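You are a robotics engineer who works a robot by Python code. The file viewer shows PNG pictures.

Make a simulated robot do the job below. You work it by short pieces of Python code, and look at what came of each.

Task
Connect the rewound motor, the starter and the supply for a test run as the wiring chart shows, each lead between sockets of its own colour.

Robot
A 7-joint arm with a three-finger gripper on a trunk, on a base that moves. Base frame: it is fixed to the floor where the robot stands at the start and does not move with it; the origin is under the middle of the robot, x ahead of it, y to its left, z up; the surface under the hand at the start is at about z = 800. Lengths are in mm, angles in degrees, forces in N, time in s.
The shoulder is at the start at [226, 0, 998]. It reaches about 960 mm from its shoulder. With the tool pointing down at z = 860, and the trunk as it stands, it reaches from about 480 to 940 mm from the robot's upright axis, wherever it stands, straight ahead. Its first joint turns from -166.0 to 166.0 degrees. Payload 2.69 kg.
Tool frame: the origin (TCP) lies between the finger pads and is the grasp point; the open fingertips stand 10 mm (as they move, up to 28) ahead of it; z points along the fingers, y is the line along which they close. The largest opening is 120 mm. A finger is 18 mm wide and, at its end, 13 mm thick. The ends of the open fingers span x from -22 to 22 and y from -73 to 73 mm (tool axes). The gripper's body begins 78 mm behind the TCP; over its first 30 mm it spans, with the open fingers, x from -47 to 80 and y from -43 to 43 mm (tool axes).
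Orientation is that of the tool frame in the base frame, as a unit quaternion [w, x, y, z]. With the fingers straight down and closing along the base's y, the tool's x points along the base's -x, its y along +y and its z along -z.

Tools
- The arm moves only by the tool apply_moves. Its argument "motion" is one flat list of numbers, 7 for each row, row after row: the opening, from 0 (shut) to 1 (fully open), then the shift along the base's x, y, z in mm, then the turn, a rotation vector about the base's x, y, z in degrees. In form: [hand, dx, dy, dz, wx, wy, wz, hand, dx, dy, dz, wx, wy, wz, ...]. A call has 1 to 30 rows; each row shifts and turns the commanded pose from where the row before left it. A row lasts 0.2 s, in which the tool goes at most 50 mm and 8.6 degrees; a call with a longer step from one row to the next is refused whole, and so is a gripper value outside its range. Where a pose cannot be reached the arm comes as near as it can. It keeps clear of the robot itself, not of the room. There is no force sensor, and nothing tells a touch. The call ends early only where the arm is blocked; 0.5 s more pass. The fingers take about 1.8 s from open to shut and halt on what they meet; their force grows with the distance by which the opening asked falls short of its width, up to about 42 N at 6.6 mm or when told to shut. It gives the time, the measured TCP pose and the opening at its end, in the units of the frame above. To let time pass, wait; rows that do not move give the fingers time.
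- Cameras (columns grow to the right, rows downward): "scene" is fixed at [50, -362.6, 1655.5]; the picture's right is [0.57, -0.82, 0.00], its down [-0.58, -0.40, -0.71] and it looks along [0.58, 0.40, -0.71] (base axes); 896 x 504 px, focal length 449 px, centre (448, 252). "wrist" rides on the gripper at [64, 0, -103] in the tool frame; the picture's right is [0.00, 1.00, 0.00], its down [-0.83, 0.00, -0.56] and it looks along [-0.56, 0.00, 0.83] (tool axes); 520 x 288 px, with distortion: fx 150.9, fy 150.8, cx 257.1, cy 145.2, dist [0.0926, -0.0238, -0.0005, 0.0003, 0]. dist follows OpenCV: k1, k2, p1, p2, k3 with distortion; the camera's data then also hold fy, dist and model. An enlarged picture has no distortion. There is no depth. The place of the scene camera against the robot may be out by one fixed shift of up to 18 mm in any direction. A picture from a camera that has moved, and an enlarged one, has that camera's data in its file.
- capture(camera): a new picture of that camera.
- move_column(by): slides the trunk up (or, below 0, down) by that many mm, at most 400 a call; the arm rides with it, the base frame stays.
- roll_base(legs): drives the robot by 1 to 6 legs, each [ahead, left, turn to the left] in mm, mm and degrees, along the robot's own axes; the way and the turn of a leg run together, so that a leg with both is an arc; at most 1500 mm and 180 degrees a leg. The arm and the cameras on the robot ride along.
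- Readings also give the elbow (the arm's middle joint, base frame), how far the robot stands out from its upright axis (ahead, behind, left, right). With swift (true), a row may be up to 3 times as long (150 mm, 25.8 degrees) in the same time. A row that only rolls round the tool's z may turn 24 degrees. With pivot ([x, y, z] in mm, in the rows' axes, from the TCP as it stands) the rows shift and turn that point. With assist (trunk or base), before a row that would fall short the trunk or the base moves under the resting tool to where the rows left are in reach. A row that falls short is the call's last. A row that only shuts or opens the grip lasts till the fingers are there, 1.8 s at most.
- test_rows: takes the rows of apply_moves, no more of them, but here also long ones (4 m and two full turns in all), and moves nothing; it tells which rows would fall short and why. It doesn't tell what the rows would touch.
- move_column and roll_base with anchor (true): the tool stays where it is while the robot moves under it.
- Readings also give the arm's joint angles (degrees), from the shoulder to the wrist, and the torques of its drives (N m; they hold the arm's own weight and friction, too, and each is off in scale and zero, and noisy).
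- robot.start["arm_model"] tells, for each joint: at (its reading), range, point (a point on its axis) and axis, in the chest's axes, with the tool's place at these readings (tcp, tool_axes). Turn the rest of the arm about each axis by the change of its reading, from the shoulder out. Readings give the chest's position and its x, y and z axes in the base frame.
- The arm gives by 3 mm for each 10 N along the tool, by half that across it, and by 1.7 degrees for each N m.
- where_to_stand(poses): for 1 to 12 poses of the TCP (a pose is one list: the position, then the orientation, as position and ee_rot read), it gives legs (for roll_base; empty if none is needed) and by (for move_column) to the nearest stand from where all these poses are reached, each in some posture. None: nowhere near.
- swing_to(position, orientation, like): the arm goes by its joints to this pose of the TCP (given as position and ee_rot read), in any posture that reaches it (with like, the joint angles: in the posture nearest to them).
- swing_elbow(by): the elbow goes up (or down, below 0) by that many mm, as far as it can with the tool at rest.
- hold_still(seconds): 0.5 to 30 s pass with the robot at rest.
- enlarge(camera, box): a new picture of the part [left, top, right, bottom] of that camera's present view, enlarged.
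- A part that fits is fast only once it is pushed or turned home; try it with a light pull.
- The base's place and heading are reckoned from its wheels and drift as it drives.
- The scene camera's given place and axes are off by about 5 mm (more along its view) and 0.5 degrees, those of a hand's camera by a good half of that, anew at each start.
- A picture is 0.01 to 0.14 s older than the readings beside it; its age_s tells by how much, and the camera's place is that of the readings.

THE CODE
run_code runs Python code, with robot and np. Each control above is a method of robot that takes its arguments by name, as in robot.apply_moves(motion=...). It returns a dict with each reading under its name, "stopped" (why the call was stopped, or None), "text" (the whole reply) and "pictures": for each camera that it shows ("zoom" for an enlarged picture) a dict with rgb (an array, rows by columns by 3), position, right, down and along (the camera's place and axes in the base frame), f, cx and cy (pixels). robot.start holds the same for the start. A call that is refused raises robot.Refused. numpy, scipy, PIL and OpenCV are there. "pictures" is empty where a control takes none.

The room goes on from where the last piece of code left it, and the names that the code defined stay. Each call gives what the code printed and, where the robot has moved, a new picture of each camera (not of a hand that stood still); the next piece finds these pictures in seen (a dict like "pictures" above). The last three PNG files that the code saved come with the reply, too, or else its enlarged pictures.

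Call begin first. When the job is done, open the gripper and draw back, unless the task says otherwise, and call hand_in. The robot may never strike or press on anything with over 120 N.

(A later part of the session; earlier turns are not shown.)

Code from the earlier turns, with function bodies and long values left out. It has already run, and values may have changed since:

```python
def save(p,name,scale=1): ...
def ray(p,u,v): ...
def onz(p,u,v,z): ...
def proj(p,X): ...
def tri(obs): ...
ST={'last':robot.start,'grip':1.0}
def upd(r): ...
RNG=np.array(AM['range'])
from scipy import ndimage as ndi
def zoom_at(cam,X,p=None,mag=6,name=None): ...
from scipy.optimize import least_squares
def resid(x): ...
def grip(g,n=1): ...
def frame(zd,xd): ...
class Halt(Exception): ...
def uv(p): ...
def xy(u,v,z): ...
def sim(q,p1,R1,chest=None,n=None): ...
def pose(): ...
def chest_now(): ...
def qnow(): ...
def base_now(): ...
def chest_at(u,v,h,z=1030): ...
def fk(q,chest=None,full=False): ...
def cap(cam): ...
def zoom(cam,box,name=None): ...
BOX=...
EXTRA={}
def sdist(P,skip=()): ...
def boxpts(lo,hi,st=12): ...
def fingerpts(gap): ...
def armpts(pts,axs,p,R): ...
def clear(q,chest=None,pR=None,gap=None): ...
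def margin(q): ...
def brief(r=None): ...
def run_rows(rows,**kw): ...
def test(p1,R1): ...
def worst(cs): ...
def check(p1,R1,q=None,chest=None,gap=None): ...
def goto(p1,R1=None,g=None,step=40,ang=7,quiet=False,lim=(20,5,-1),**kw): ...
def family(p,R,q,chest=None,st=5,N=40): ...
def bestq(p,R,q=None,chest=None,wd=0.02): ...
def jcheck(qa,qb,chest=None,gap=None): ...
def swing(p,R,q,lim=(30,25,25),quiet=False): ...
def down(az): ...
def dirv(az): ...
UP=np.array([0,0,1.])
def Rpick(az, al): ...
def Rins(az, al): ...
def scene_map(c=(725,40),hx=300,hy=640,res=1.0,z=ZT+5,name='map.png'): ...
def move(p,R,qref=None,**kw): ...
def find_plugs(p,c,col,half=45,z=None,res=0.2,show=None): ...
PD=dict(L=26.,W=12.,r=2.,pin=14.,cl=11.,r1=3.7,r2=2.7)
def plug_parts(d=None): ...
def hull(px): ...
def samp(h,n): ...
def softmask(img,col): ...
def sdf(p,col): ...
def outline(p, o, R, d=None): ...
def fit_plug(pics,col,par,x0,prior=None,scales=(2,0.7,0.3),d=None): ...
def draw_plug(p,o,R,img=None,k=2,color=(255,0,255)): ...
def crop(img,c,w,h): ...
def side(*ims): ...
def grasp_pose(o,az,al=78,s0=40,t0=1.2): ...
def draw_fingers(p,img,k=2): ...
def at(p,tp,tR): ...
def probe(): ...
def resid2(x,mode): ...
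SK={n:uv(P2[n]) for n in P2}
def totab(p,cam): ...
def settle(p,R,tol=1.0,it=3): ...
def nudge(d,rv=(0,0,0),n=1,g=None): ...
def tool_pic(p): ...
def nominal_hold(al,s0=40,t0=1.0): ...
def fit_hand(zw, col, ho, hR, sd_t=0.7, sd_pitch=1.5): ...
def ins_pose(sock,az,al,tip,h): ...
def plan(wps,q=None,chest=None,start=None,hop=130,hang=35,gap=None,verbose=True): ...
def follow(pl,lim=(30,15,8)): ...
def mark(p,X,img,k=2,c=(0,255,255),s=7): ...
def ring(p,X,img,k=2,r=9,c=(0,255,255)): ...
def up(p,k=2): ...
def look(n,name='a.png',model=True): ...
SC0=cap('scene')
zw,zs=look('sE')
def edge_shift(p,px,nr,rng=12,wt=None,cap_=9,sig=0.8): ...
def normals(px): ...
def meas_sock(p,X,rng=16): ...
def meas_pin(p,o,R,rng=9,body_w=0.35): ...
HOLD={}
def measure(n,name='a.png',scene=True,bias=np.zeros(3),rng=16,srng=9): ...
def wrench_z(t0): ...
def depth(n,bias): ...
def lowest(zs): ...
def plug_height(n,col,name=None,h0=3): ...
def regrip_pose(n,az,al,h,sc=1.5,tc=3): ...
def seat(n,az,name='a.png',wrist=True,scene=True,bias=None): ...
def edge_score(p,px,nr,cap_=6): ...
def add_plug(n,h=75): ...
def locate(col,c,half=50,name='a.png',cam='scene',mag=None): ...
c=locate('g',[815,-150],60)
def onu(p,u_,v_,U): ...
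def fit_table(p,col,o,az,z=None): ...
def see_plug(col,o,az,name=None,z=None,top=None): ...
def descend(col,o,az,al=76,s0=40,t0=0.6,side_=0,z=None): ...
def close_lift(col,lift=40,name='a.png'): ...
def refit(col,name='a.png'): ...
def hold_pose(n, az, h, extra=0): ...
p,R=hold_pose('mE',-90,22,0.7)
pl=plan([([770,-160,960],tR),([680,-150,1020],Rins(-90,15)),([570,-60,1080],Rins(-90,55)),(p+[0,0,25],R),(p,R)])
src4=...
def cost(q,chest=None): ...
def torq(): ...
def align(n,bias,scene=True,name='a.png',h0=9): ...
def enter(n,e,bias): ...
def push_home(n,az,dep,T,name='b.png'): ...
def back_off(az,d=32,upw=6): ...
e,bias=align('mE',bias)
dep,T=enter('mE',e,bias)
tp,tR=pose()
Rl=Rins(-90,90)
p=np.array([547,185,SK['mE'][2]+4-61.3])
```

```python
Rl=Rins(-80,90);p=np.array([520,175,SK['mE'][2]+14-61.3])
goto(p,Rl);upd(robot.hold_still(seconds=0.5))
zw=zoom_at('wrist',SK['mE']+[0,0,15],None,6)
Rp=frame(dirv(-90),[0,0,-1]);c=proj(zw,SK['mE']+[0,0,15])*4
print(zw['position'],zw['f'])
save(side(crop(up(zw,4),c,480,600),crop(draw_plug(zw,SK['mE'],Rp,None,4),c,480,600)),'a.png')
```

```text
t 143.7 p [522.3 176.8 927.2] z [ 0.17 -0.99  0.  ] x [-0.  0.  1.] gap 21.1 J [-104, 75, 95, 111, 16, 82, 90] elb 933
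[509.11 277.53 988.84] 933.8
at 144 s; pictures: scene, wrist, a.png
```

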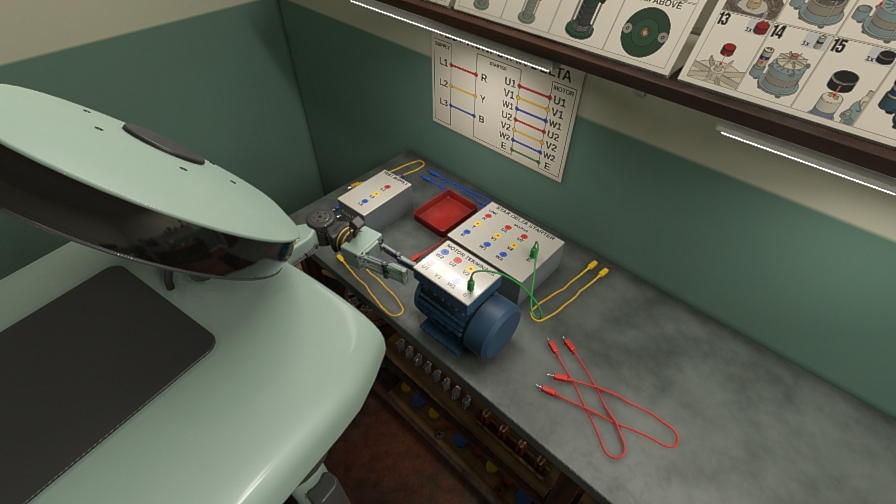

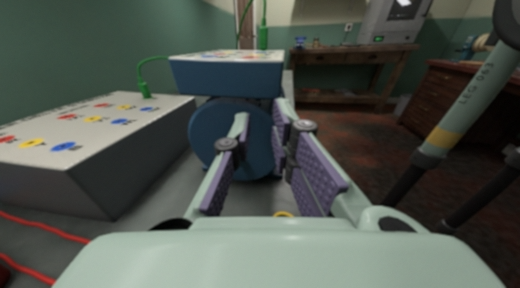

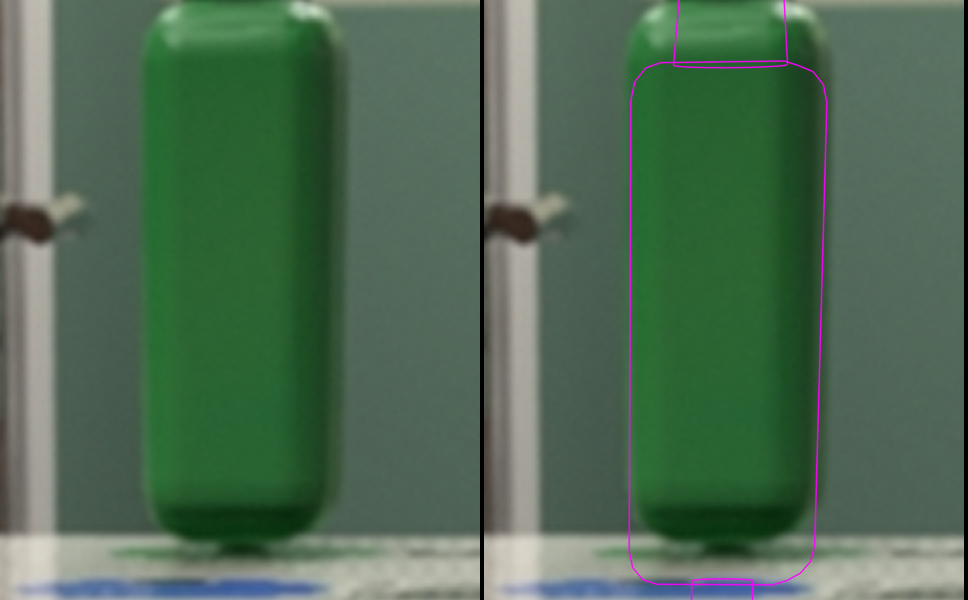

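```python
lev1=zw;plev=(p.copy(),Rl.copy())
PD.update(W=11.7,L=28,r=2.8,cl=9.0,pin=13.6)
goto([540,180,1015],Rins(-90,76))
pp,RR=regrip_pose('mE',-90,76,0.7,sc=2.0,tc=2.5)
goto(pp-bias+[0,35,4],RR)
def centre_on(n,az,h=0.7,name=None):
    """bias of the readings, from the standing plug seen by the wrist camera (sideways and along the view)"""
    zw=zoom_at('wrist',SK[n]+[0,0,18],None,5);Rp=frame(dirv(az),[0,0,-1]);body,cone,pin=plug_parts()
    hb=hull(proj(zw,body@Rp.T+SK[n]+UP*h));b=samp(hb,120);d,s=edge_shift(zw,b,normals(b),20)
    X=SK[n]+UP*(h+14);k=((X-zw['position'])@zw['along'])/zw['f'];return -(zw['right']*d[0]+zw['down']*d[1])*k,s
b2,s_=centre_on('mE',-90);print(b2,s_,bias)
goto(pp-np.r_[b2[0],bias[1:]],RR,step=12)
T=torq();grip(0,2);z0=pose()[0][2];log=[];cmd=0
for i in range(10):
    nudge([0,0,-2]);cmd+=2;F=wrench_z(T);log.append((cmd,round(z0-pose()[0][2],1),round(F[2],1)))
    if F[2]>33: break
print(np.array(log).T,ST['last']['finger_gap']);look('mE','b.png',False)
nudge([0,0,cmd-1.5],n=3);grip(21/120);back_off(-90)
goto([540,180,1015],Rins(-90,80));goto(*plev);upd(robot.hold_still(seconds=0.5))
zw=zoom_at('wrist',SK['mE']+[0,0,12],None,6)
save(side(crop(up(lev1,4),proj(lev1,SK['mE']+[0,0,8])*4,480,500),crop(up(zw,4),proj(zw,SK['mE']+[0,0,8])*4,480,500)),'a.png')
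```

```text
t 145.2 p [ 535.1  177.5 1015.7] z [-0.   -0.97 -0.24] x [ 0.   -0.24  0.97] gap 21.0 J [-94, 88, 84, 107, 14, 88, 83] elb 1033
t 146.5 p [ 548.3   50.  1006.8] z [ 0.   -0.97 -0.24] x [ 0.   -0.24  0.97] gap 21.0 J [-90, 89, 84, 123, 15, 68, 77] elb 1024
[-1.2  -1.44  1.3 ] 0.6040865094038316 [ 0.41  2.25 -0.5 ]
t 147.5 p [ 545.3   13.9 1005. ] z [ 0.01 -0.97 -0.25] x [-0.   -0.25  0.97] gap 21.0 J [-88, 90, 84, 127, 16, 62, 76] elb 1029
[[ 2.   4.   6.   8.  10.  12. ]
 [ 0.4  0.6  0.7  0.7  0.8  0.8]
 [ 7.5 15.7 21.2 24.1 29.6 37.8]] 12.2
t 155.3 p [ 540.5  181.1 1016.9] z [ 0.   -0.99 -0.17] x [-0.   -0.17  0.99] gap 20.8 J [-94, 86, 83, 105, 13, 89, 82] elb 1016
t 156.3 p [520.1 174.2 922.8] z [ 0.18 -0.98 -0.  ] x [-0. -0.  1.] gap 20.8 J [-105, 73, 95, 112, 18, 81, 88] elb 917
at 157 s; pictures: scene, wrist, b.png, a.png
```

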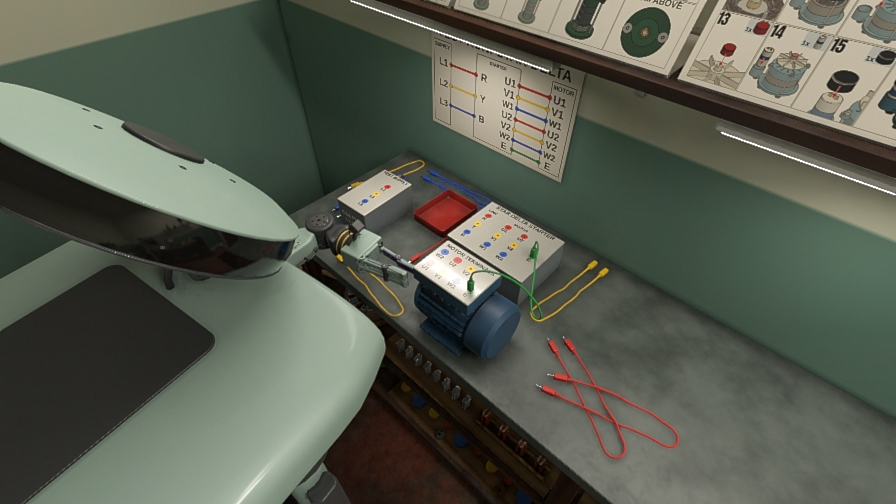

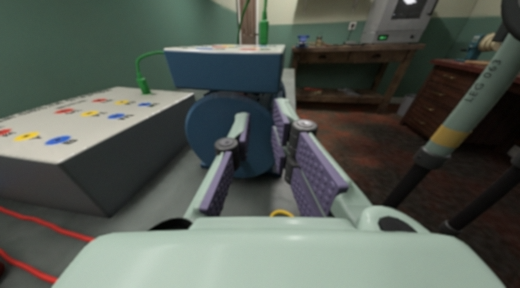

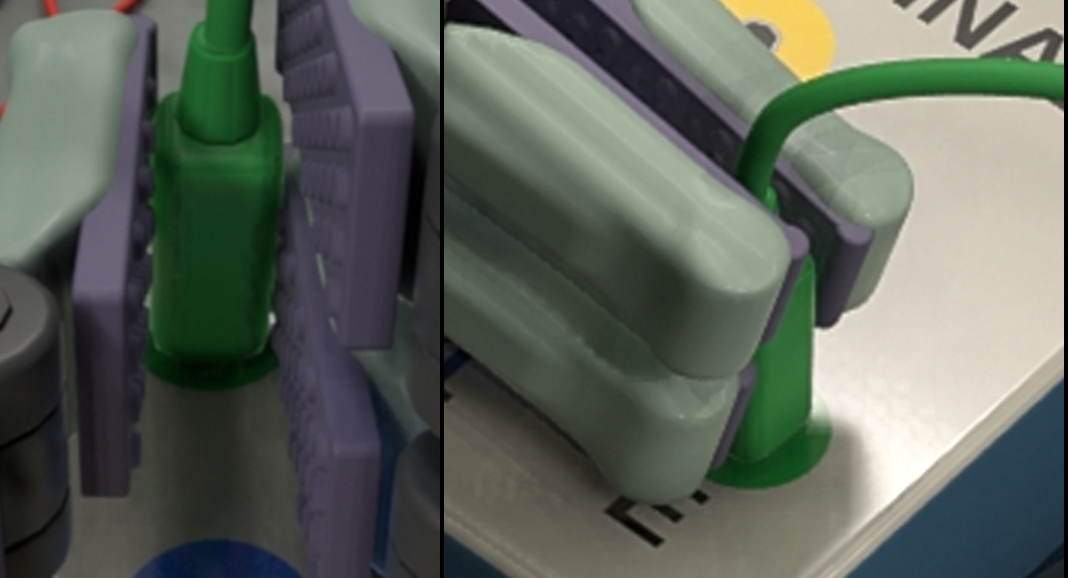

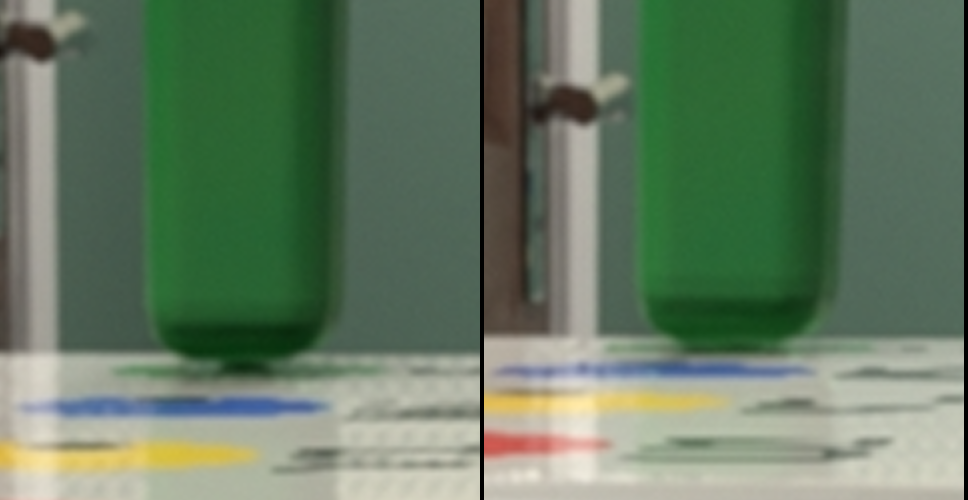

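```python
exec(src4.replace("o[2]+1.2-C[2]","o[2]+2.6-C[2]").replace("F[2]>22","F[2]>26"))
goto([540,180,1040],Rins(-90,70))
seat('mE',-90,'a.png',wrist=False);seat('sE',-90,'b.png',wrist=False)
c=locate('y',[915,-105],55,'c.png')
```

```text
t 158.0 p [ 540.3  177.7 1035.9] z [-0.   -0.94 -0.34] x [ 0.01 -0.34  0.94] gap 20.8 J [-93, 91, 79, 106, 16, 89, 79] elb 1052
mE scene h 0.5 0.78 ring [-0.1  1.2] 0.59
sE scene h -0.5 0.51 ring [-0.1  0.5] 0.63
[949.6 -95.  804.2] -8.4 0.68
[ 944.4 -128.5  804.2] -6.5 0.75
at 158 s; pictures: scene, wrist, a.png, b.png, c.png
```

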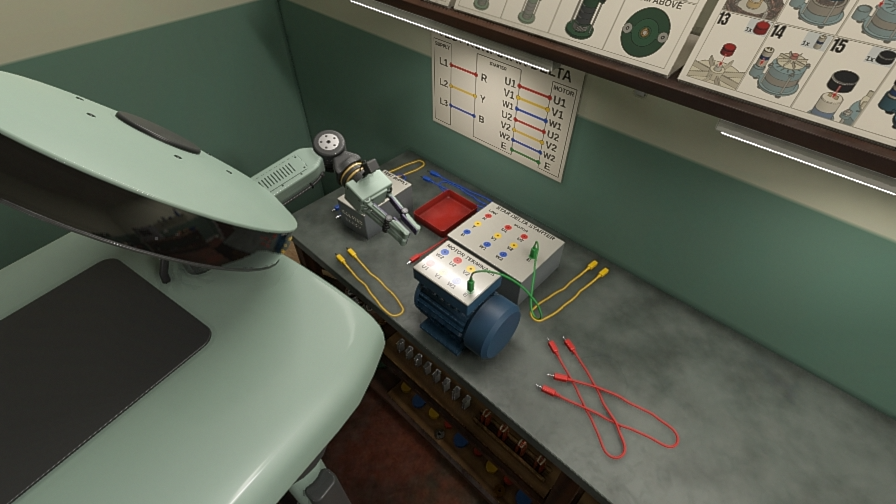

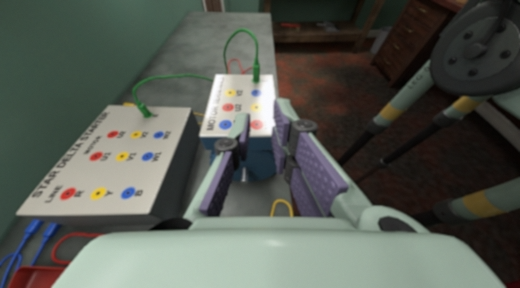

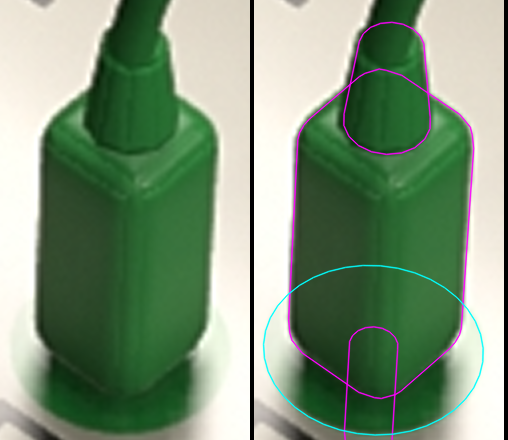

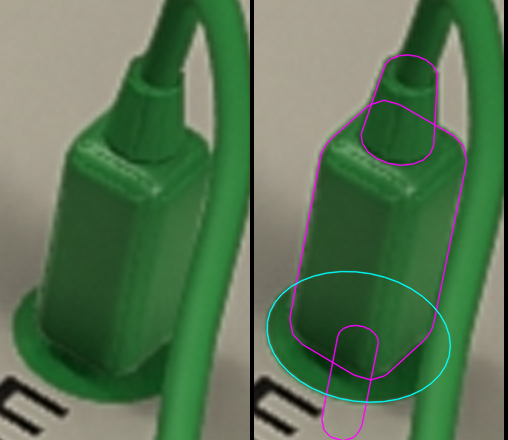

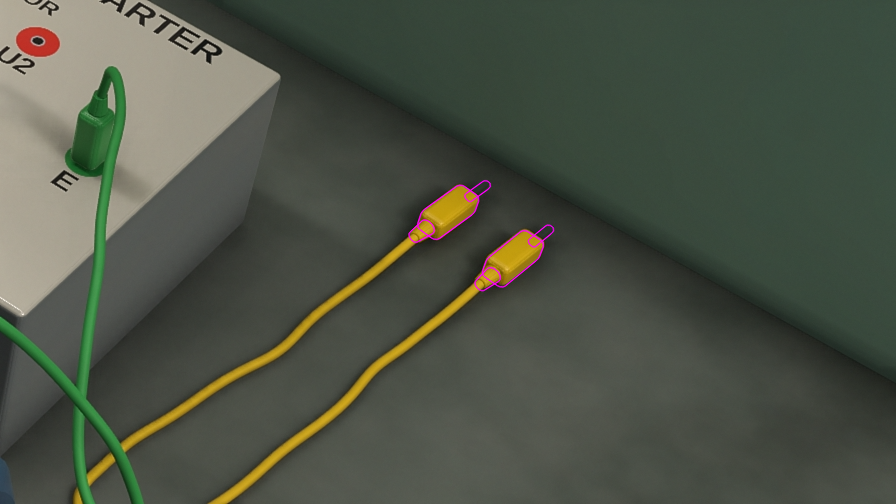

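```python
def add_plug(n):
    X=SK[n];EXTRA['p'+n]=([X[0]-7,X[1]-7,X[2]],[X[0]+7,X[1]+7,X[2]+80])
_swing=swing
def swing(p,R,q,**kw):
    r=_swing(p,R,q,**kw)
    if abs(qnow()-q).max()>8: print('posture differs',qnow().round(),np.round(q))
    return r
o,az,_=c[0];gp,gR=grasp_pose(o,az,76)
pl=plan([([720,120,1070],Rins(-90,60)),([750,-50,1040],Rins(-90,30)),([800,-110,960],Rpick(az,65)),(gp-gR[:,2]*45,gR)],gap=24)
grip(24/120);follow(pl)
o,az,ql=see_plug('y',o,az,'a.png')
```

```text
[ 630.  149. 1053.] [-79, 97, 79, 96, 19, 85, 77] [(168.4, 'shelf'), (136.8, 'mterm'), (46.1, 'mterm')] elb [ 276.  390. 1086.]
[ 720.  120. 1070.] [-63, 102, 81, 81, 21, 86, 75] [(73.1, 'shelf'), (93.5, 'shelf'), (50.6, 'mterm')] elb [ 367.  358. 1117.]
[ 735.   35. 1055.] [-55, 104, 78, 88, 36, 81, 62] [(46.9, 'shelf'), (76.4, 'shelf'), (68.6, 'psE')] elb [ 409.  331. 1135.]
[ 750.  -50. 1040.] [-41, 104, 73, 88, 55, 86, 45] [(28.5, 'shelf'), (65.4, 'shelf'), (55.4, 'psE')] elb [ 476.  276. 1133.]
[ 762.  -65. 1020.] [-34, 104, 75, 87, 64, 90, 66] [(20.0, 'shelf'), (66.3, 'shelf'), (50.5, 'psE')] elb [ 500.  247. 1137.]
[ 775.  -80. 1000.] [-30, 105, 77, 89, 73, 90, 86] [(21.1, 'shelf'), (79.1, 'shelf'), (44.3, 'psE')] elb [ 514.  226. 1140.]
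[788. -95. 980.] [-29, 109, 83, 94, 80, 83, 105] [(31.9, 'shelf'), (88.5, 'shelf'), (47.9, 'psE')] elb [ 513.  215. 1161.]
[ 800. -110.  960.] [-29, 109, 86, 101, 92, 77, 122] [(56.8, 'shelf'), (72.0, 'motor'), (60.6, 'psE')] elb [ 515.  214. 1157.]
[ 857. -100.  918.] [-22, 108, 95, 85, 86, 74, 133] [(46.4, 'shelf'), (51.2, 'psE'), (44.2, 'starter')] elb [ 537.  180. 1146.]
[914. -90. 876.] [-12, 107, 107, 64, 74, 71, 147] [(46.9, 'shelf'), (43.8, 'wall'), (27.4, 'starter')] elb [ 561.  123. 1135.]
CLEARANCE [ 750.  -50. 1040.] [(28.5, 'shelf', 15), (65.4, 'shelf'), (55.4, 'psE')]
Traceback (most recent call last):
  File "code51", line 10, in <module>
    grip(24/120);follow(pl)
                 ~~~~~~^^^^
  File "code32", line 22, in follow
    if any(w[k][0]<lim[k] for k in range(3)): print('CLEARANCE',p,w);raise Halt('clearance')
                                                                     ^^^^^^^^^^^^^^^^^^^^^^^
Halt: clearance
at 159 s; pictures: scene, wrist
```

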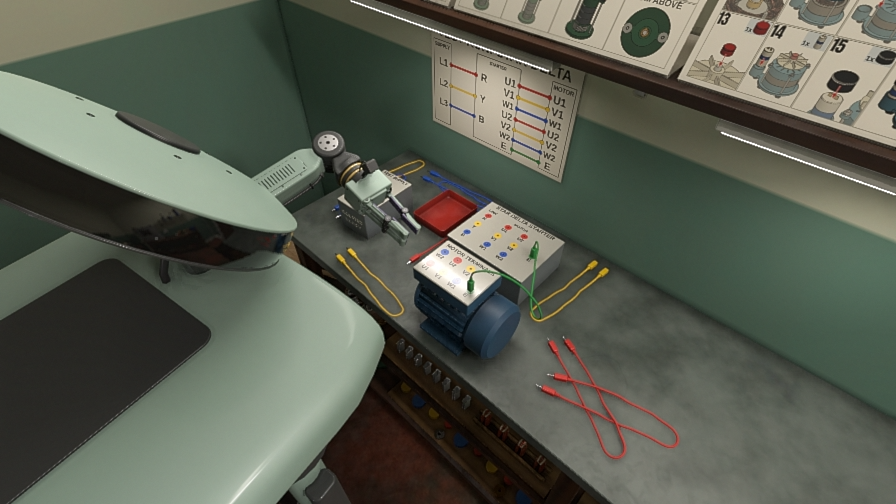

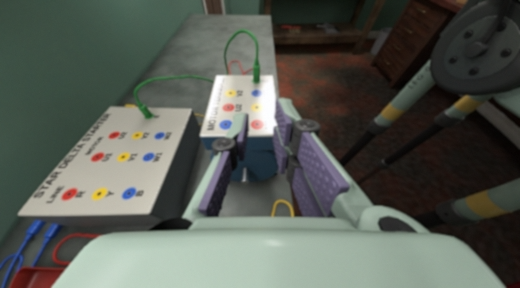

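```python
goto([560,200,1080],frame([0.3,-1,0],[-1,0,0.6]))
w=cap('wrist');save(w,'a.png',2)
for X in ([985,153,1226],[880,93,1276],[985,-220,1224],[880,-235,1275]): print(proj(w,X)*2)
```

```text
t 162.1 p [ 560.7  200.1 1084.2] z [ 0.29 -0.96 -0.01] x [-0.81 -0.25  0.53] gap 23.7 J [-94, 68, 63, 108, 23, 79, 116] elb 906
[253.21 379.24]
[235.78 282.96]
[385.19 212.15]
[372.86 152.39]
at 162 s; pictures: scene, wrist, a.png
```

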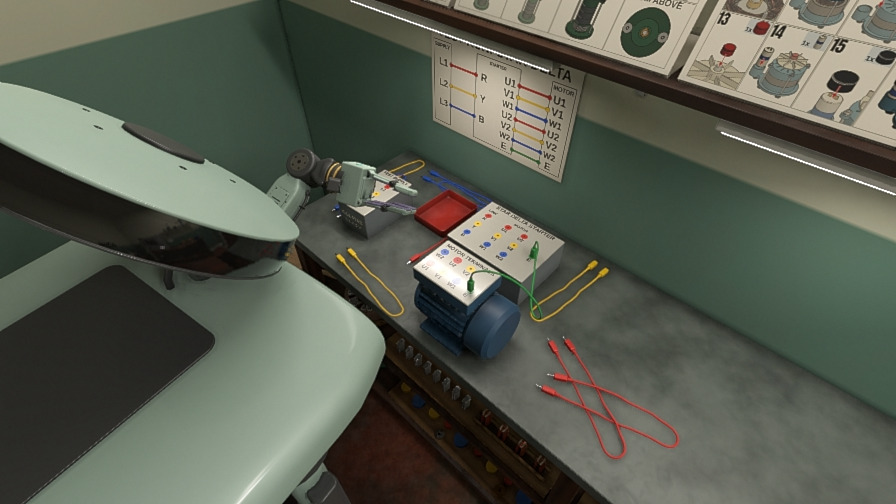

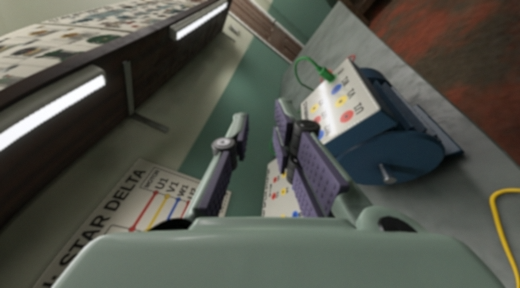

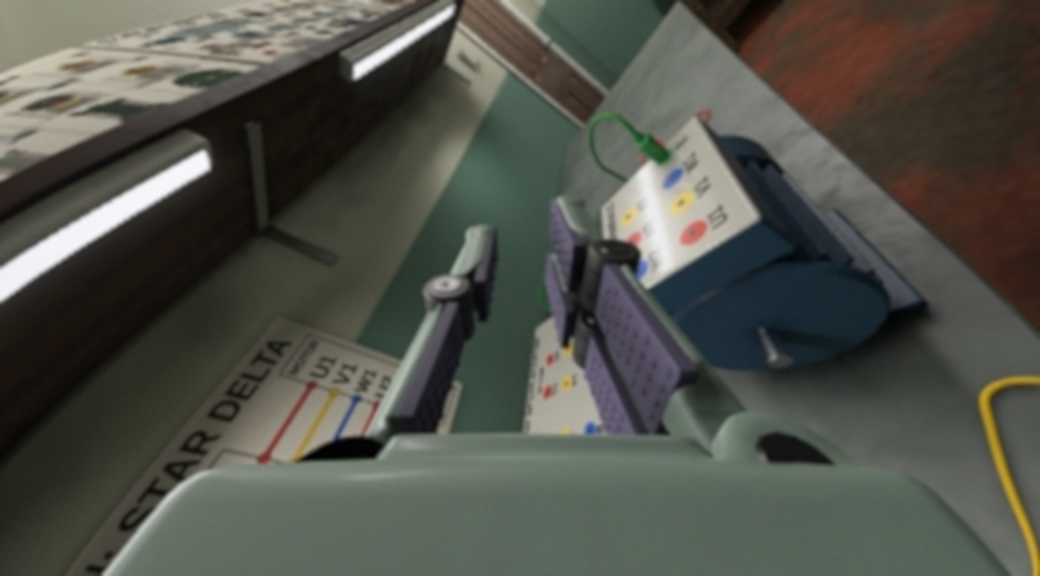

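```python
print(tri([(w,102,76),(SC0,550,70)]),tri([(w,176,35),(SC0,720,130)]),tri([(w,166,130),(SC0,640,94)]))
for px in [(100,65),(170,27),(126,62),(132,114)]:
    o_,d=ray(w,*px);print(px,[(o_+d*(z-o_[2])/d[2]).round() for z in (1360,1385)])
print(onu(w,132,114,985))
```

```text
(array([ 774.67,   33.43, 1328.09]), [0.9792272879140301, 0.9792272879143361]) (array([ 776.23, -249.79, 1327.79]), [2.756655129447279, 2.756655129447272]) (array([ 982.77,  -56.9 , 1242.26]), [2.2285268293465634, 2.2285268293468867])
(100, 65) [array([ 792.,   -4., 1360.]), array([ 824.,  -34., 1385.])]
(170, 27) [array([ 782., -276., 1360.]), array([ 813., -334., 1385.])]
(126, 62) [array([ 816.,  -76., 1360.]), array([ 851., -113., 1385.])]
(132, 114) [array([1017.,  -82., 1360.]), array([1073., -120., 1385.])]
[ 985.    -59.89 1345.65]
at 162 s; pictures: none, as the robot has not moved
```

```python
BOX['shelf']=([742,-2000,1316],[1000,2000,1700]);BOX['bracket']=([960,-80,1235],[985,-40,1345])
pl=plan([([600,190,1080],Rins(-90,70)),([730,120,1050],Rins(-90,60)),([750,-50,1030],Rins(-90,35)),([800,-110,960],Rpick(az,65)),(gp-gR[:,2]*45,gR)],gap=24)
follow(pl)
o,az,ql=see_plug('y',o,az,'a.png')
```

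```text
[ 580.  195. 1082.] [-94, 94, 78, 102, 8, 81, 107] [(167.0, 'supply'), (159.9, 'mterm'), (84.6, 'mterm')] elb [ 182.  392. 1063.]
[ 600.  190. 1080.] [-84, 103, 83, 93, 7, 91, 83] [(155.4, 'shelf'), (165.9, 'shelf'), (84.7, 'mterm')] elb [ 242.  386. 1112.]
[ 665.  155. 1065.] [-73, 101, 82, 87, 15, 87, 79] [(113.6, 'shelf'), (130.6, 'shelf'), (64.2, 'mterm')] elb [ 308.  378. 1105.]
[ 730.  120. 1050.] [-62, 103, 85, 79, 19, 85, 79] [(90.8, 'shelf'), (122.7, 'shelf'), (67.9, 'mterm')] elb [ 373.  352. 1116.]
[ 740.   35. 1040.] [-55, 102, 77, 87, 37, 81, 62] [(61.4, 'shelf'), (120.0, 'mterm'), (53.6, 'psE')] elb [ 412.  332. 1110.]
[ 750.  -50. 1030.] [-42, 100, 71, 89, 54, 84, 45] [(40.3, 'shelf'), (114.6, 'psE'), (44.5, 'psE')] elb [ 474.  285. 1103.]
[ 762.  -65. 1012.] [-35, 102, 73, 86, 63, 90, 67] [(37.1, 'shelf'), (108.0, 'psE'), (49.5, 'psE')] elb [ 500.  252. 1113.]
[775. -80. 995.] [-31, 103, 75, 88, 73, 91, 87] [(38.2, 'shelf'), (94.9, 'psE'), (44.0, 'psE')] elb [ 515.  228. 1121.]
[788. -95. 978.] [-29, 108, 81, 93, 80, 84, 106] [(47.6, 'shelf'), (91.0, 'psE'), (47.7, 'psE')] elb [ 514.  216. 1146.]
[ 800. -110.  960.] [-29, 112, 87, 100, 88, 74, 123] [(67.3, 'shelf'), (72.0, 'motor'), (60.1, 'psE')] elb [ 508.  210. 1168.]
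[ 857. -100.  918.] [-22, 107, 93, 85, 87, 75, 133] [(77.8, 'pmE'), (51.2, 'psE'), (44.2, 'starter')] elb [ 537.  181. 1135.]
[914. -90. 876.] [-12, 107, 105, 64, 75, 72, 147] [(64.2, 'wall'), (43.8, 'wall'), (27.4, 'starter')] elb [ 560.  124. 1127.]
t 175.9 p [912.1 -90.4 876.6] z [ 0.24 -0.04 -0.97] x [-0.96  0.14 -0.24] gap 23.7 J [-12, 107, 104, 64, 76, 73, 147] elb 1122
plug [950.9 -95.7 804.2] -7.4 roll -13 q 0.78
at 176 s; pictures: scene, wrist, a.png
```

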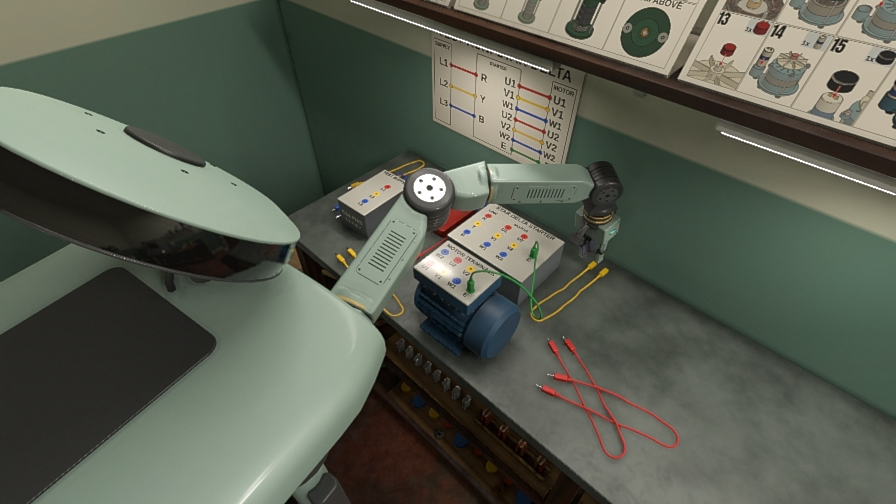

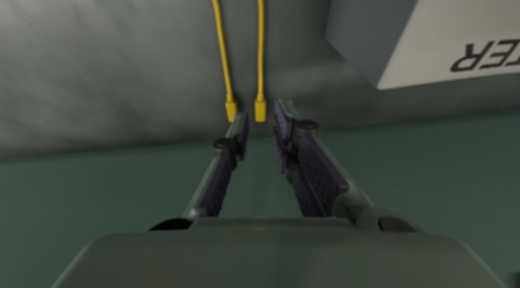

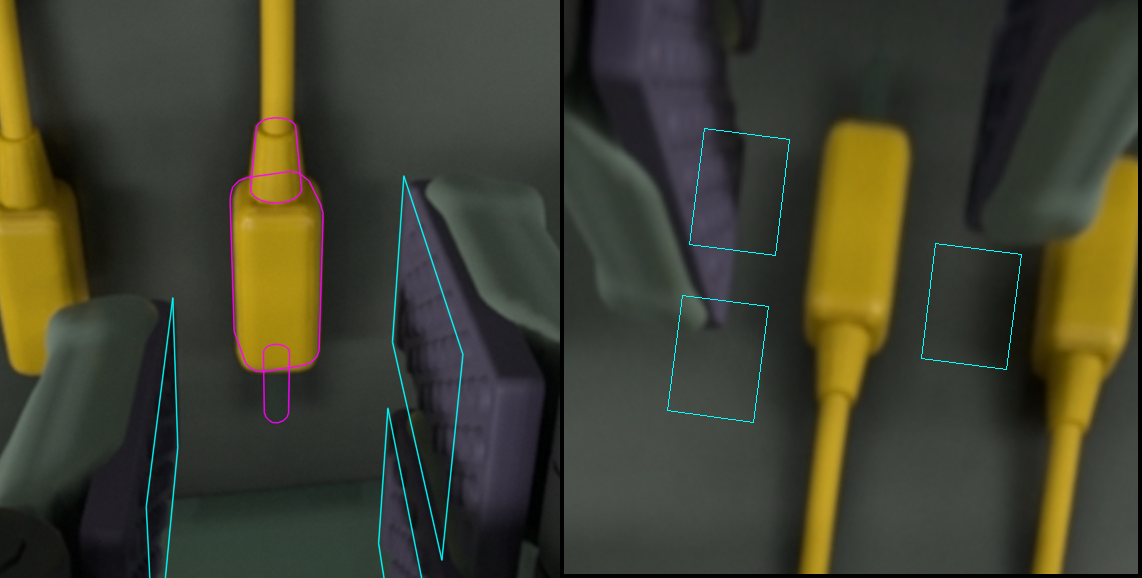

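```python
src5=r'''
def fit_plug(pics,col,par,x0,prior=None,scales=(2,0.7,0.3),d=None):
    S=[sdf(p,col) for p in pics];x=np.r_[np.array(x0,float),0.0]
    for sc in scales:
        o,R=par(x[:-1]);Ys=[outline(p,o,R,d) for p in pics]
        def res(x):
            o,R=par(x[:-1]);out=[]
            for p,s,Y in zip(pics,S,Ys):
                px=proj(p,Y@R.T+o);k=((o-p['position'])@p['along'])/p['f']
                out.append(ndi.map_coordinates(s,[px[:,1],px[:,0]],order=1,mode='nearest')*k+x[-1])
            ST['nres']=sum(len(a) for a in out)
            if prior is not None: out.append(prior(x[:-1]))
            out.append(np.full(6,x[-1]*0.5))
            return np.concatenate(out)
        r=least_squares(res,x,loss='cauchy',f_scale=sc,jac=lambda x:np.array([(res(x+e*0.15)-res(x-e*0.15))/0.3 for e in np.eye(len(x))]).T);x=r.x
    return x[:-1],float((abs(r.fun[:ST['nres']])<0.5).mean())
'''
exec(src5)
ZP=804.5
def grasp_pose(o,az,al=78,s0=40,t0=1.2):
    R=Rpick(az,al);C=np.array([o[0],o[1],o[2]-5.9+t0])-dirv(az)*s0
    return C-R@[22,0,28],R
def nominal_hold(al,s0=40,t0=1.0):
    gp,gR=grasp_pose(np.array([0,0,5.9]),0,al,s0,t0);return gR.T@(np.array([0,0,5.9])-gp),gR.T
o,az,ql=see_plug('y',o,az)
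o,az=descend('y',o,az)
close_lift('y')
```

```text
plug [950.9 -95.6 804.5] -7.2 roll 0 q 1.0
plug [952.5 -96.6 804.5] -7.5 roll -2 q 0.91
plug [951.8 -94.7 804.5] -6.8 roll 5 q 0.88
left [ 0.2  0.2 -1.3]
hold [-17.4  -0.2  32. ] dx [-0.8 -0.2  0.4 -0.7 -0.5 -1. ] q 0.64 alpha 76.5 yaw -1.0
gap 12.1 12.1
at 181 s; pictures: scene, wrist, a.png
```

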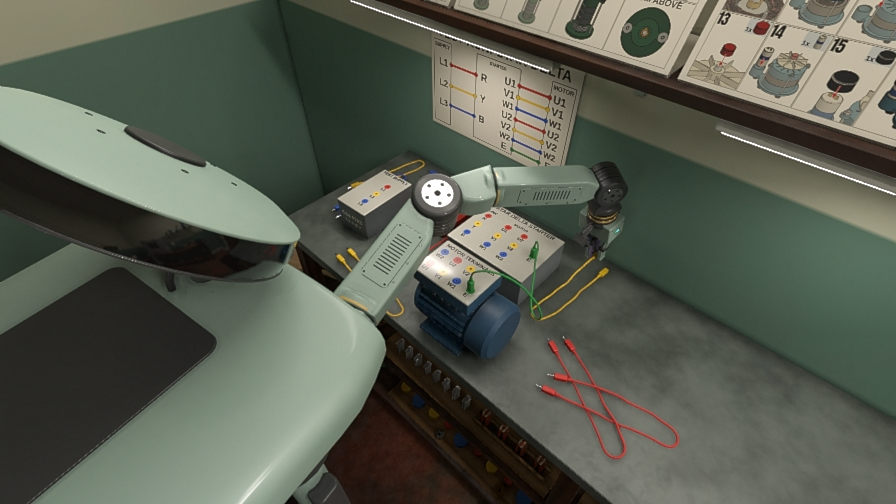

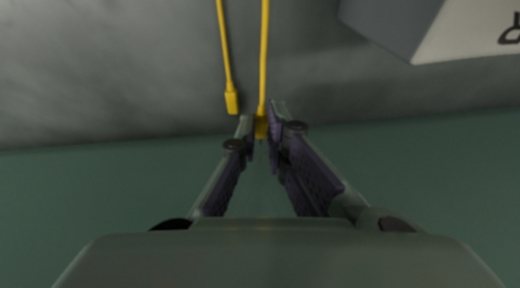

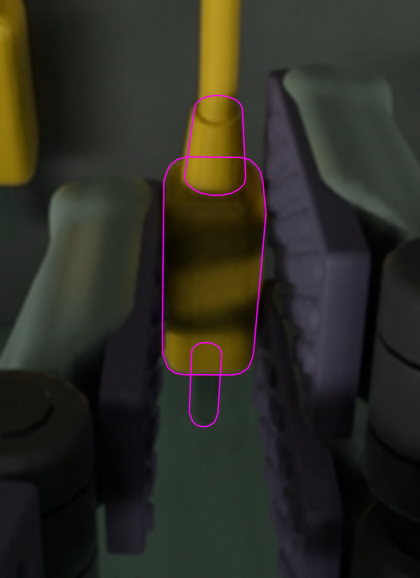

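```python
p,R=hold_pose('sV2',-90,22,0.7);tp,tR=pose()
pl=plan([([880,-100,950],tR),([850,-70,990],Rins(-90,25)),([830,50,1000],Rins(-90,70)),(p+[0,0,25],R),(p,R)],verbose=False)
print(worst([x[3] for x in pl]));follow(pl)
refit('y','b.png')
e,bias=measure('sV2',bias=np.array([0.7,1.8,-1]),rng=22,srng=12)
```

```text
[(54.2, 'bracket', 15), (36.1, 'starter'), (28.5, 'psE')]
t 191.1 p [782.4  81.4 948.1] z [-0.   -0.97 -0.25] x [-0.   -0.25  0.97] gap 11.8 J [-52, 99, 106, 72, -1, 79, 100] elb 1072
hold [-17.2   0.1  31.8] dx [-0.2  0.3  0.1 -0.1 -0.3  0.8] q 0.94 alpha 76.8 yaw -0.1
tip-sock [ 0.68  0.96 19.92] bias [-0.18  1.39 -1.38] scores 0.42 0.54 res [ 0.17 -0.09]
at 191 s; pictures: scene, wrist, b.png, a.png
```

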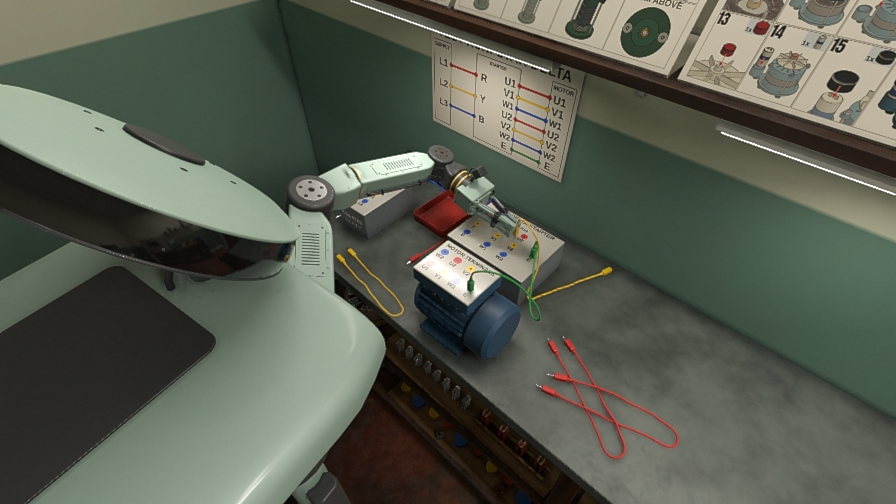

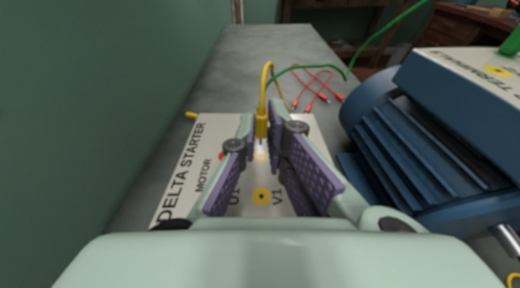

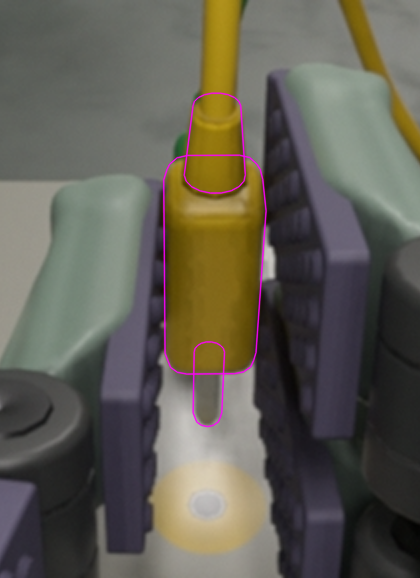

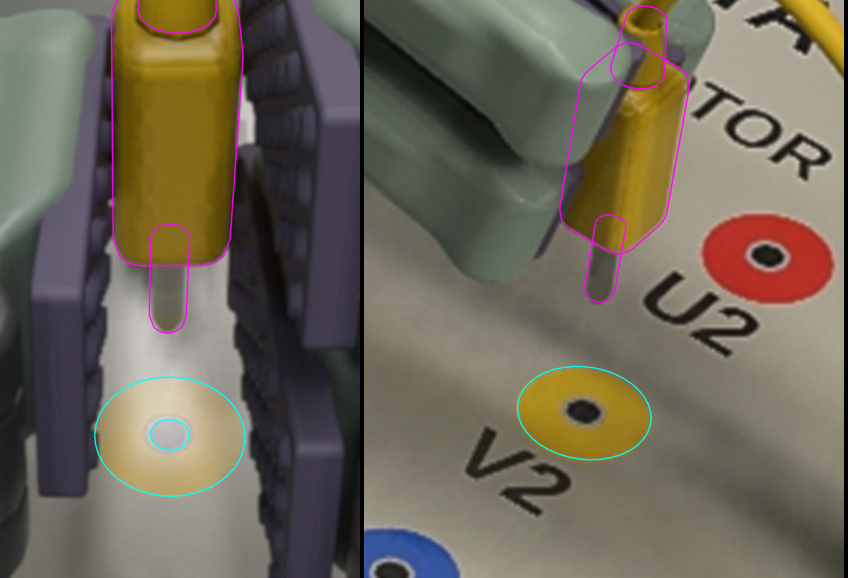

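```python
def insert(n,az,bias,scene=True):
    e,bias=align(n,bias,scene,name=None)
    dep,T=enter(n,e,bias)
    push_home(n,az,dep,T,None)
    back_off(az);seat(n,az,'b.png');add_plug(n);return bias
bias=insert('sV2',-90,bias)
nudge([0,10,80],n=3)
c=locate('y',[935,-125],55,'c.png',mag=4)
```

```text
tip-sock [ 0.68  0.95 19.96] bias [-0.18  1.37 -1.34] scores 0.43 0.53 res [ 0.17 -0.08]
tip-sock [-0.58 -0.23  9.71] bias [ 0.72  1.35 -1.78] scores 0.37 0.44 res [ 0.06 -0.03]
tip-sock [-0.22  0.07  5.66] bias [-0.05  0.78 -0.68] scores 0.28 0.37 res [-0.04  0.03]
enter (cmd,depth,N) [(3.5, 1.6, 2.9), (6.0, 5.5, 2.9), (8.5, 7.3, 4.9), (11.0, 8.3, 7.7), (13.5, 8.3, 9.7), (16.0, 8.7, 13.8)] dmax 8.7
regrip [ 0.  -7.4  6.3] gap 12.1 push (cmd,moved,N) [(2.5, 0.0, 4.0), (5.0, 1.8, 8.0), (7.5, 2.5, 8.3), (10.0, 2.7, 12.5), (12.5, 2.8, 17.0), (15.0, 4.6, 23.5), (17.5, 4.7, 27.5)]
sV2 scene h -0.25 0.63 ring [-0.2  0.4] 0.67
sV2 wrist h 0.75 0.64 ring [ 12.5 -11.1] 0.48
at 207 s; pictures: scene, wrist, b.png, c.png
```

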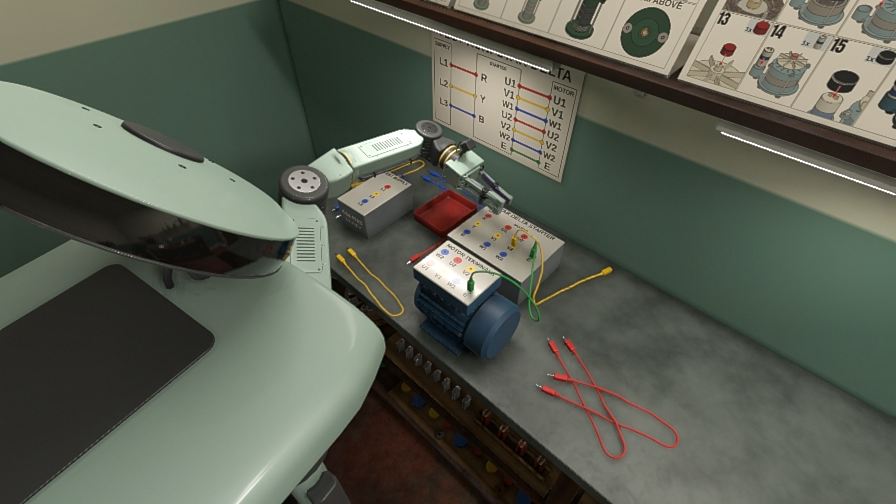

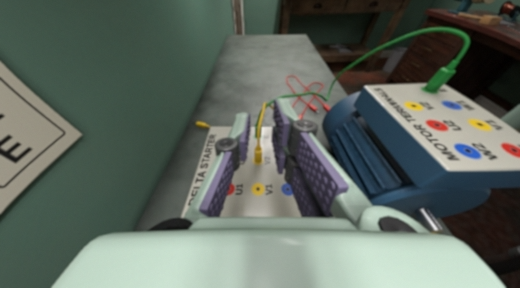

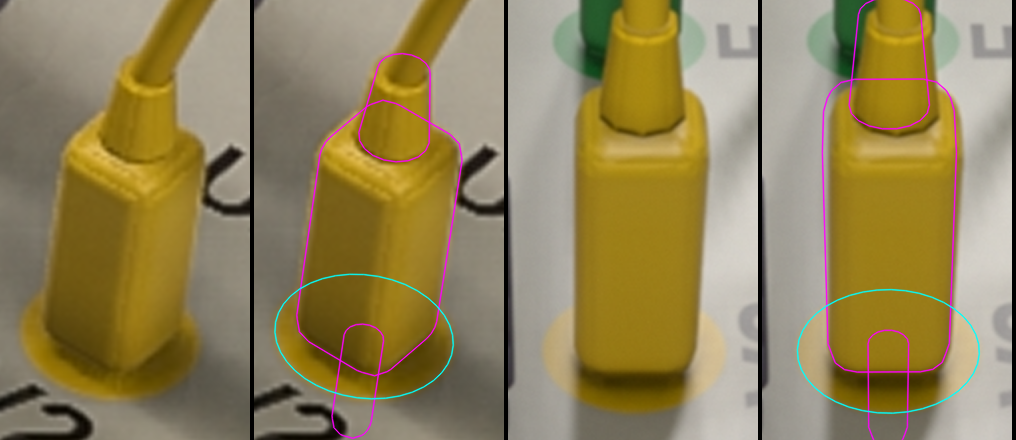

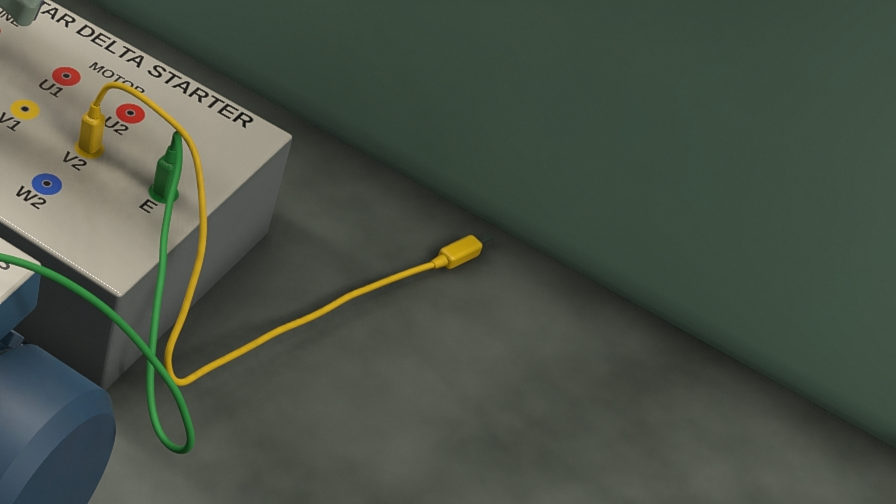

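```python
def seed(p,col,front,rear,z=None):
    z=ZP if z is None else z
    a,b=onz(p,*front,z),onz(p,*rear,z);az=np.degrees(np.arctan2(*(a-b)[[1,0]]))
    r=fit_table(p,col,a,az,z);print('seed',a.round(),round(az),'->',r[0].round(1),round(r[1],1),round(r[2],2));return r
p=zoom_at('scene',np.array([935,-125,ZP]),SC0,4)
o,az,_=seed(p,'y',(480,244),(436,263))
gp,gR=grasp_pose(o,az,76)
pl=plan([([760,60,1040],Rins(-90,60)),([760,-60,1030],Rins(-90,35)),([820,-130,960],Rpick(az,65)),(gp-gR[:,2]*45,gR)],gap=26,verbose=False)
print(worst([x[3] for x in pl]),pl[-1][2]);grip(26/120);follow(pl)
o,az,ql=see_plug('y',o,az,'a.png')
```

```text
seed [ 955. -137.  804.] -20 -> [ 953.9 -134.6  804.5] -18.0 0.97
[(38.3, 'shelf', 16), (36.4, 'wall'), (29.6, 'psV2')] [ -6.56 108.24 110.41  58.69  68.93  70.02 158.21]
t 217.2 p [ 919.4 -123.8  876.9] z [ 0.23 -0.08 -0.97] x [-0.92  0.3  -0.25] gap 25.8 J [-7, 108, 109, 60, 70, 70, 158] elb 1131
plug [ 956.3 -135.2  804.5] -18.0 roll 1 q 0.99
at 217 s; pictures: scene, wrist, a.png
```

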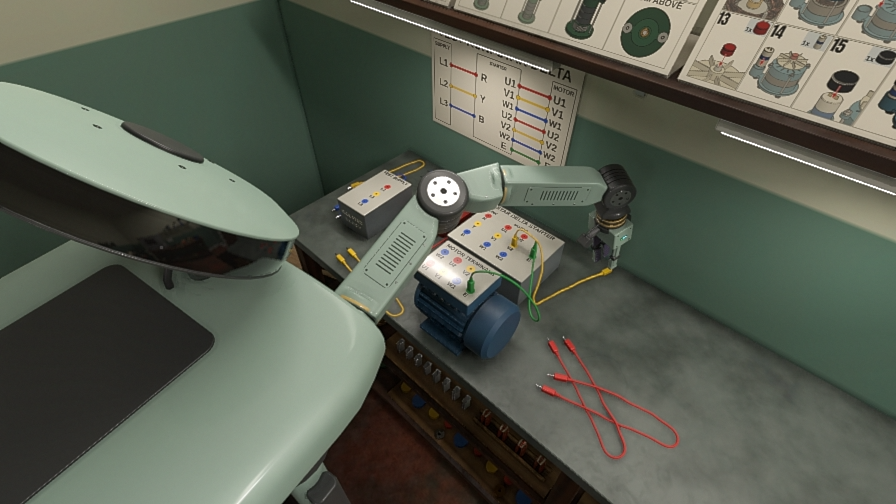

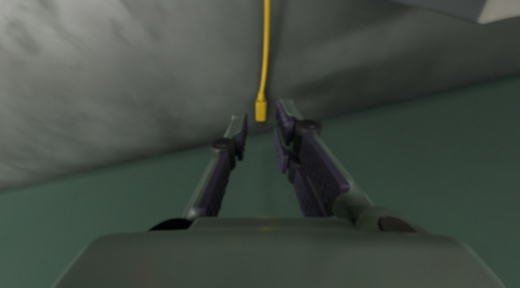

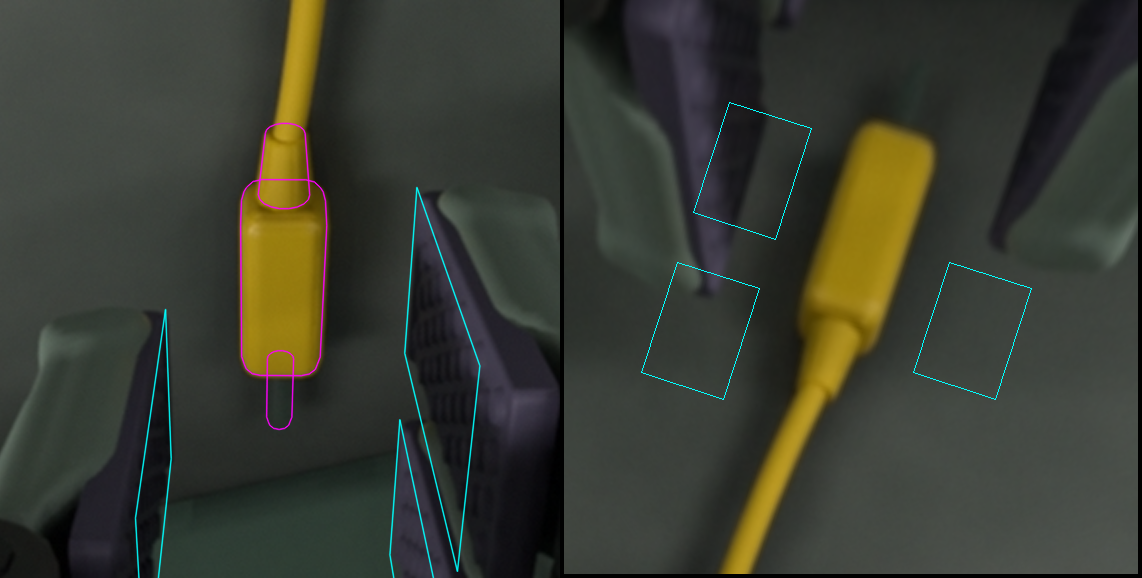

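```python
o,az=descend('y',o,az,s0=39)
close_lift('y',name=None)
p,R=hold_pose('mV2',-90,22,0.7);tp,tR=pose()
pl=plan([([850,-130,950],tR),([760,-70,1030],Rins(-90,30)),([680,45,1070],Rins(-90,65)),(p+[15,5,25],R),(p,R)],verbose=False)
print(worst([x[3] for x in pl]));follow(pl)
refit('y',None)
e,bias=measure('mV2',bias=np.array([0.7,2.2,-1]),rng=22,srng=12)
```

```text
plug [ 955.9 -135.9  804.5] -18.7 roll -1 q 0.83
plug [ 954.9 -134.3  804.5] -16.9 roll 6 q 0.84
left [-0.3  0.5 -1.3]
hold [-16.7  -0.1  31.9] dx [-0.5 -0.1  0.3 -0.  -0.9  0.3] q 0.58 alpha 76.9 yaw 0.3
gap 12.1 12.1
[(30.2, 'shelf', 16), (31.0, 'wall'), (30.8, 'wall')]
posture differs [-82. 106.  89. 110.  -2.  70.  90.] [-81.  96.  81. 110.   8.  71.  79.]
t 233.2 p [ 589.9   60.7 1032.7] z [-0.   -0.97 -0.24] x [ 0.   -0.24  0.97] gap 12.2 J [-84, 101, 88, 114, 3, 69, 87] elb 1100
hold [-16.   -0.2  31.4] dx [-0.8 -0.1  0.3 -0.2 -0.8 -1.2] q 0.66 alpha 77.7 yaw -0.9
tip-sock [ 0.74  1.86 20.88] bias [ 0.16  1.38 -1.66] scores 0.66 0.29 res [ 0.37 -0.21]
at 233 s; pictures: scene, wrist, a.png
```

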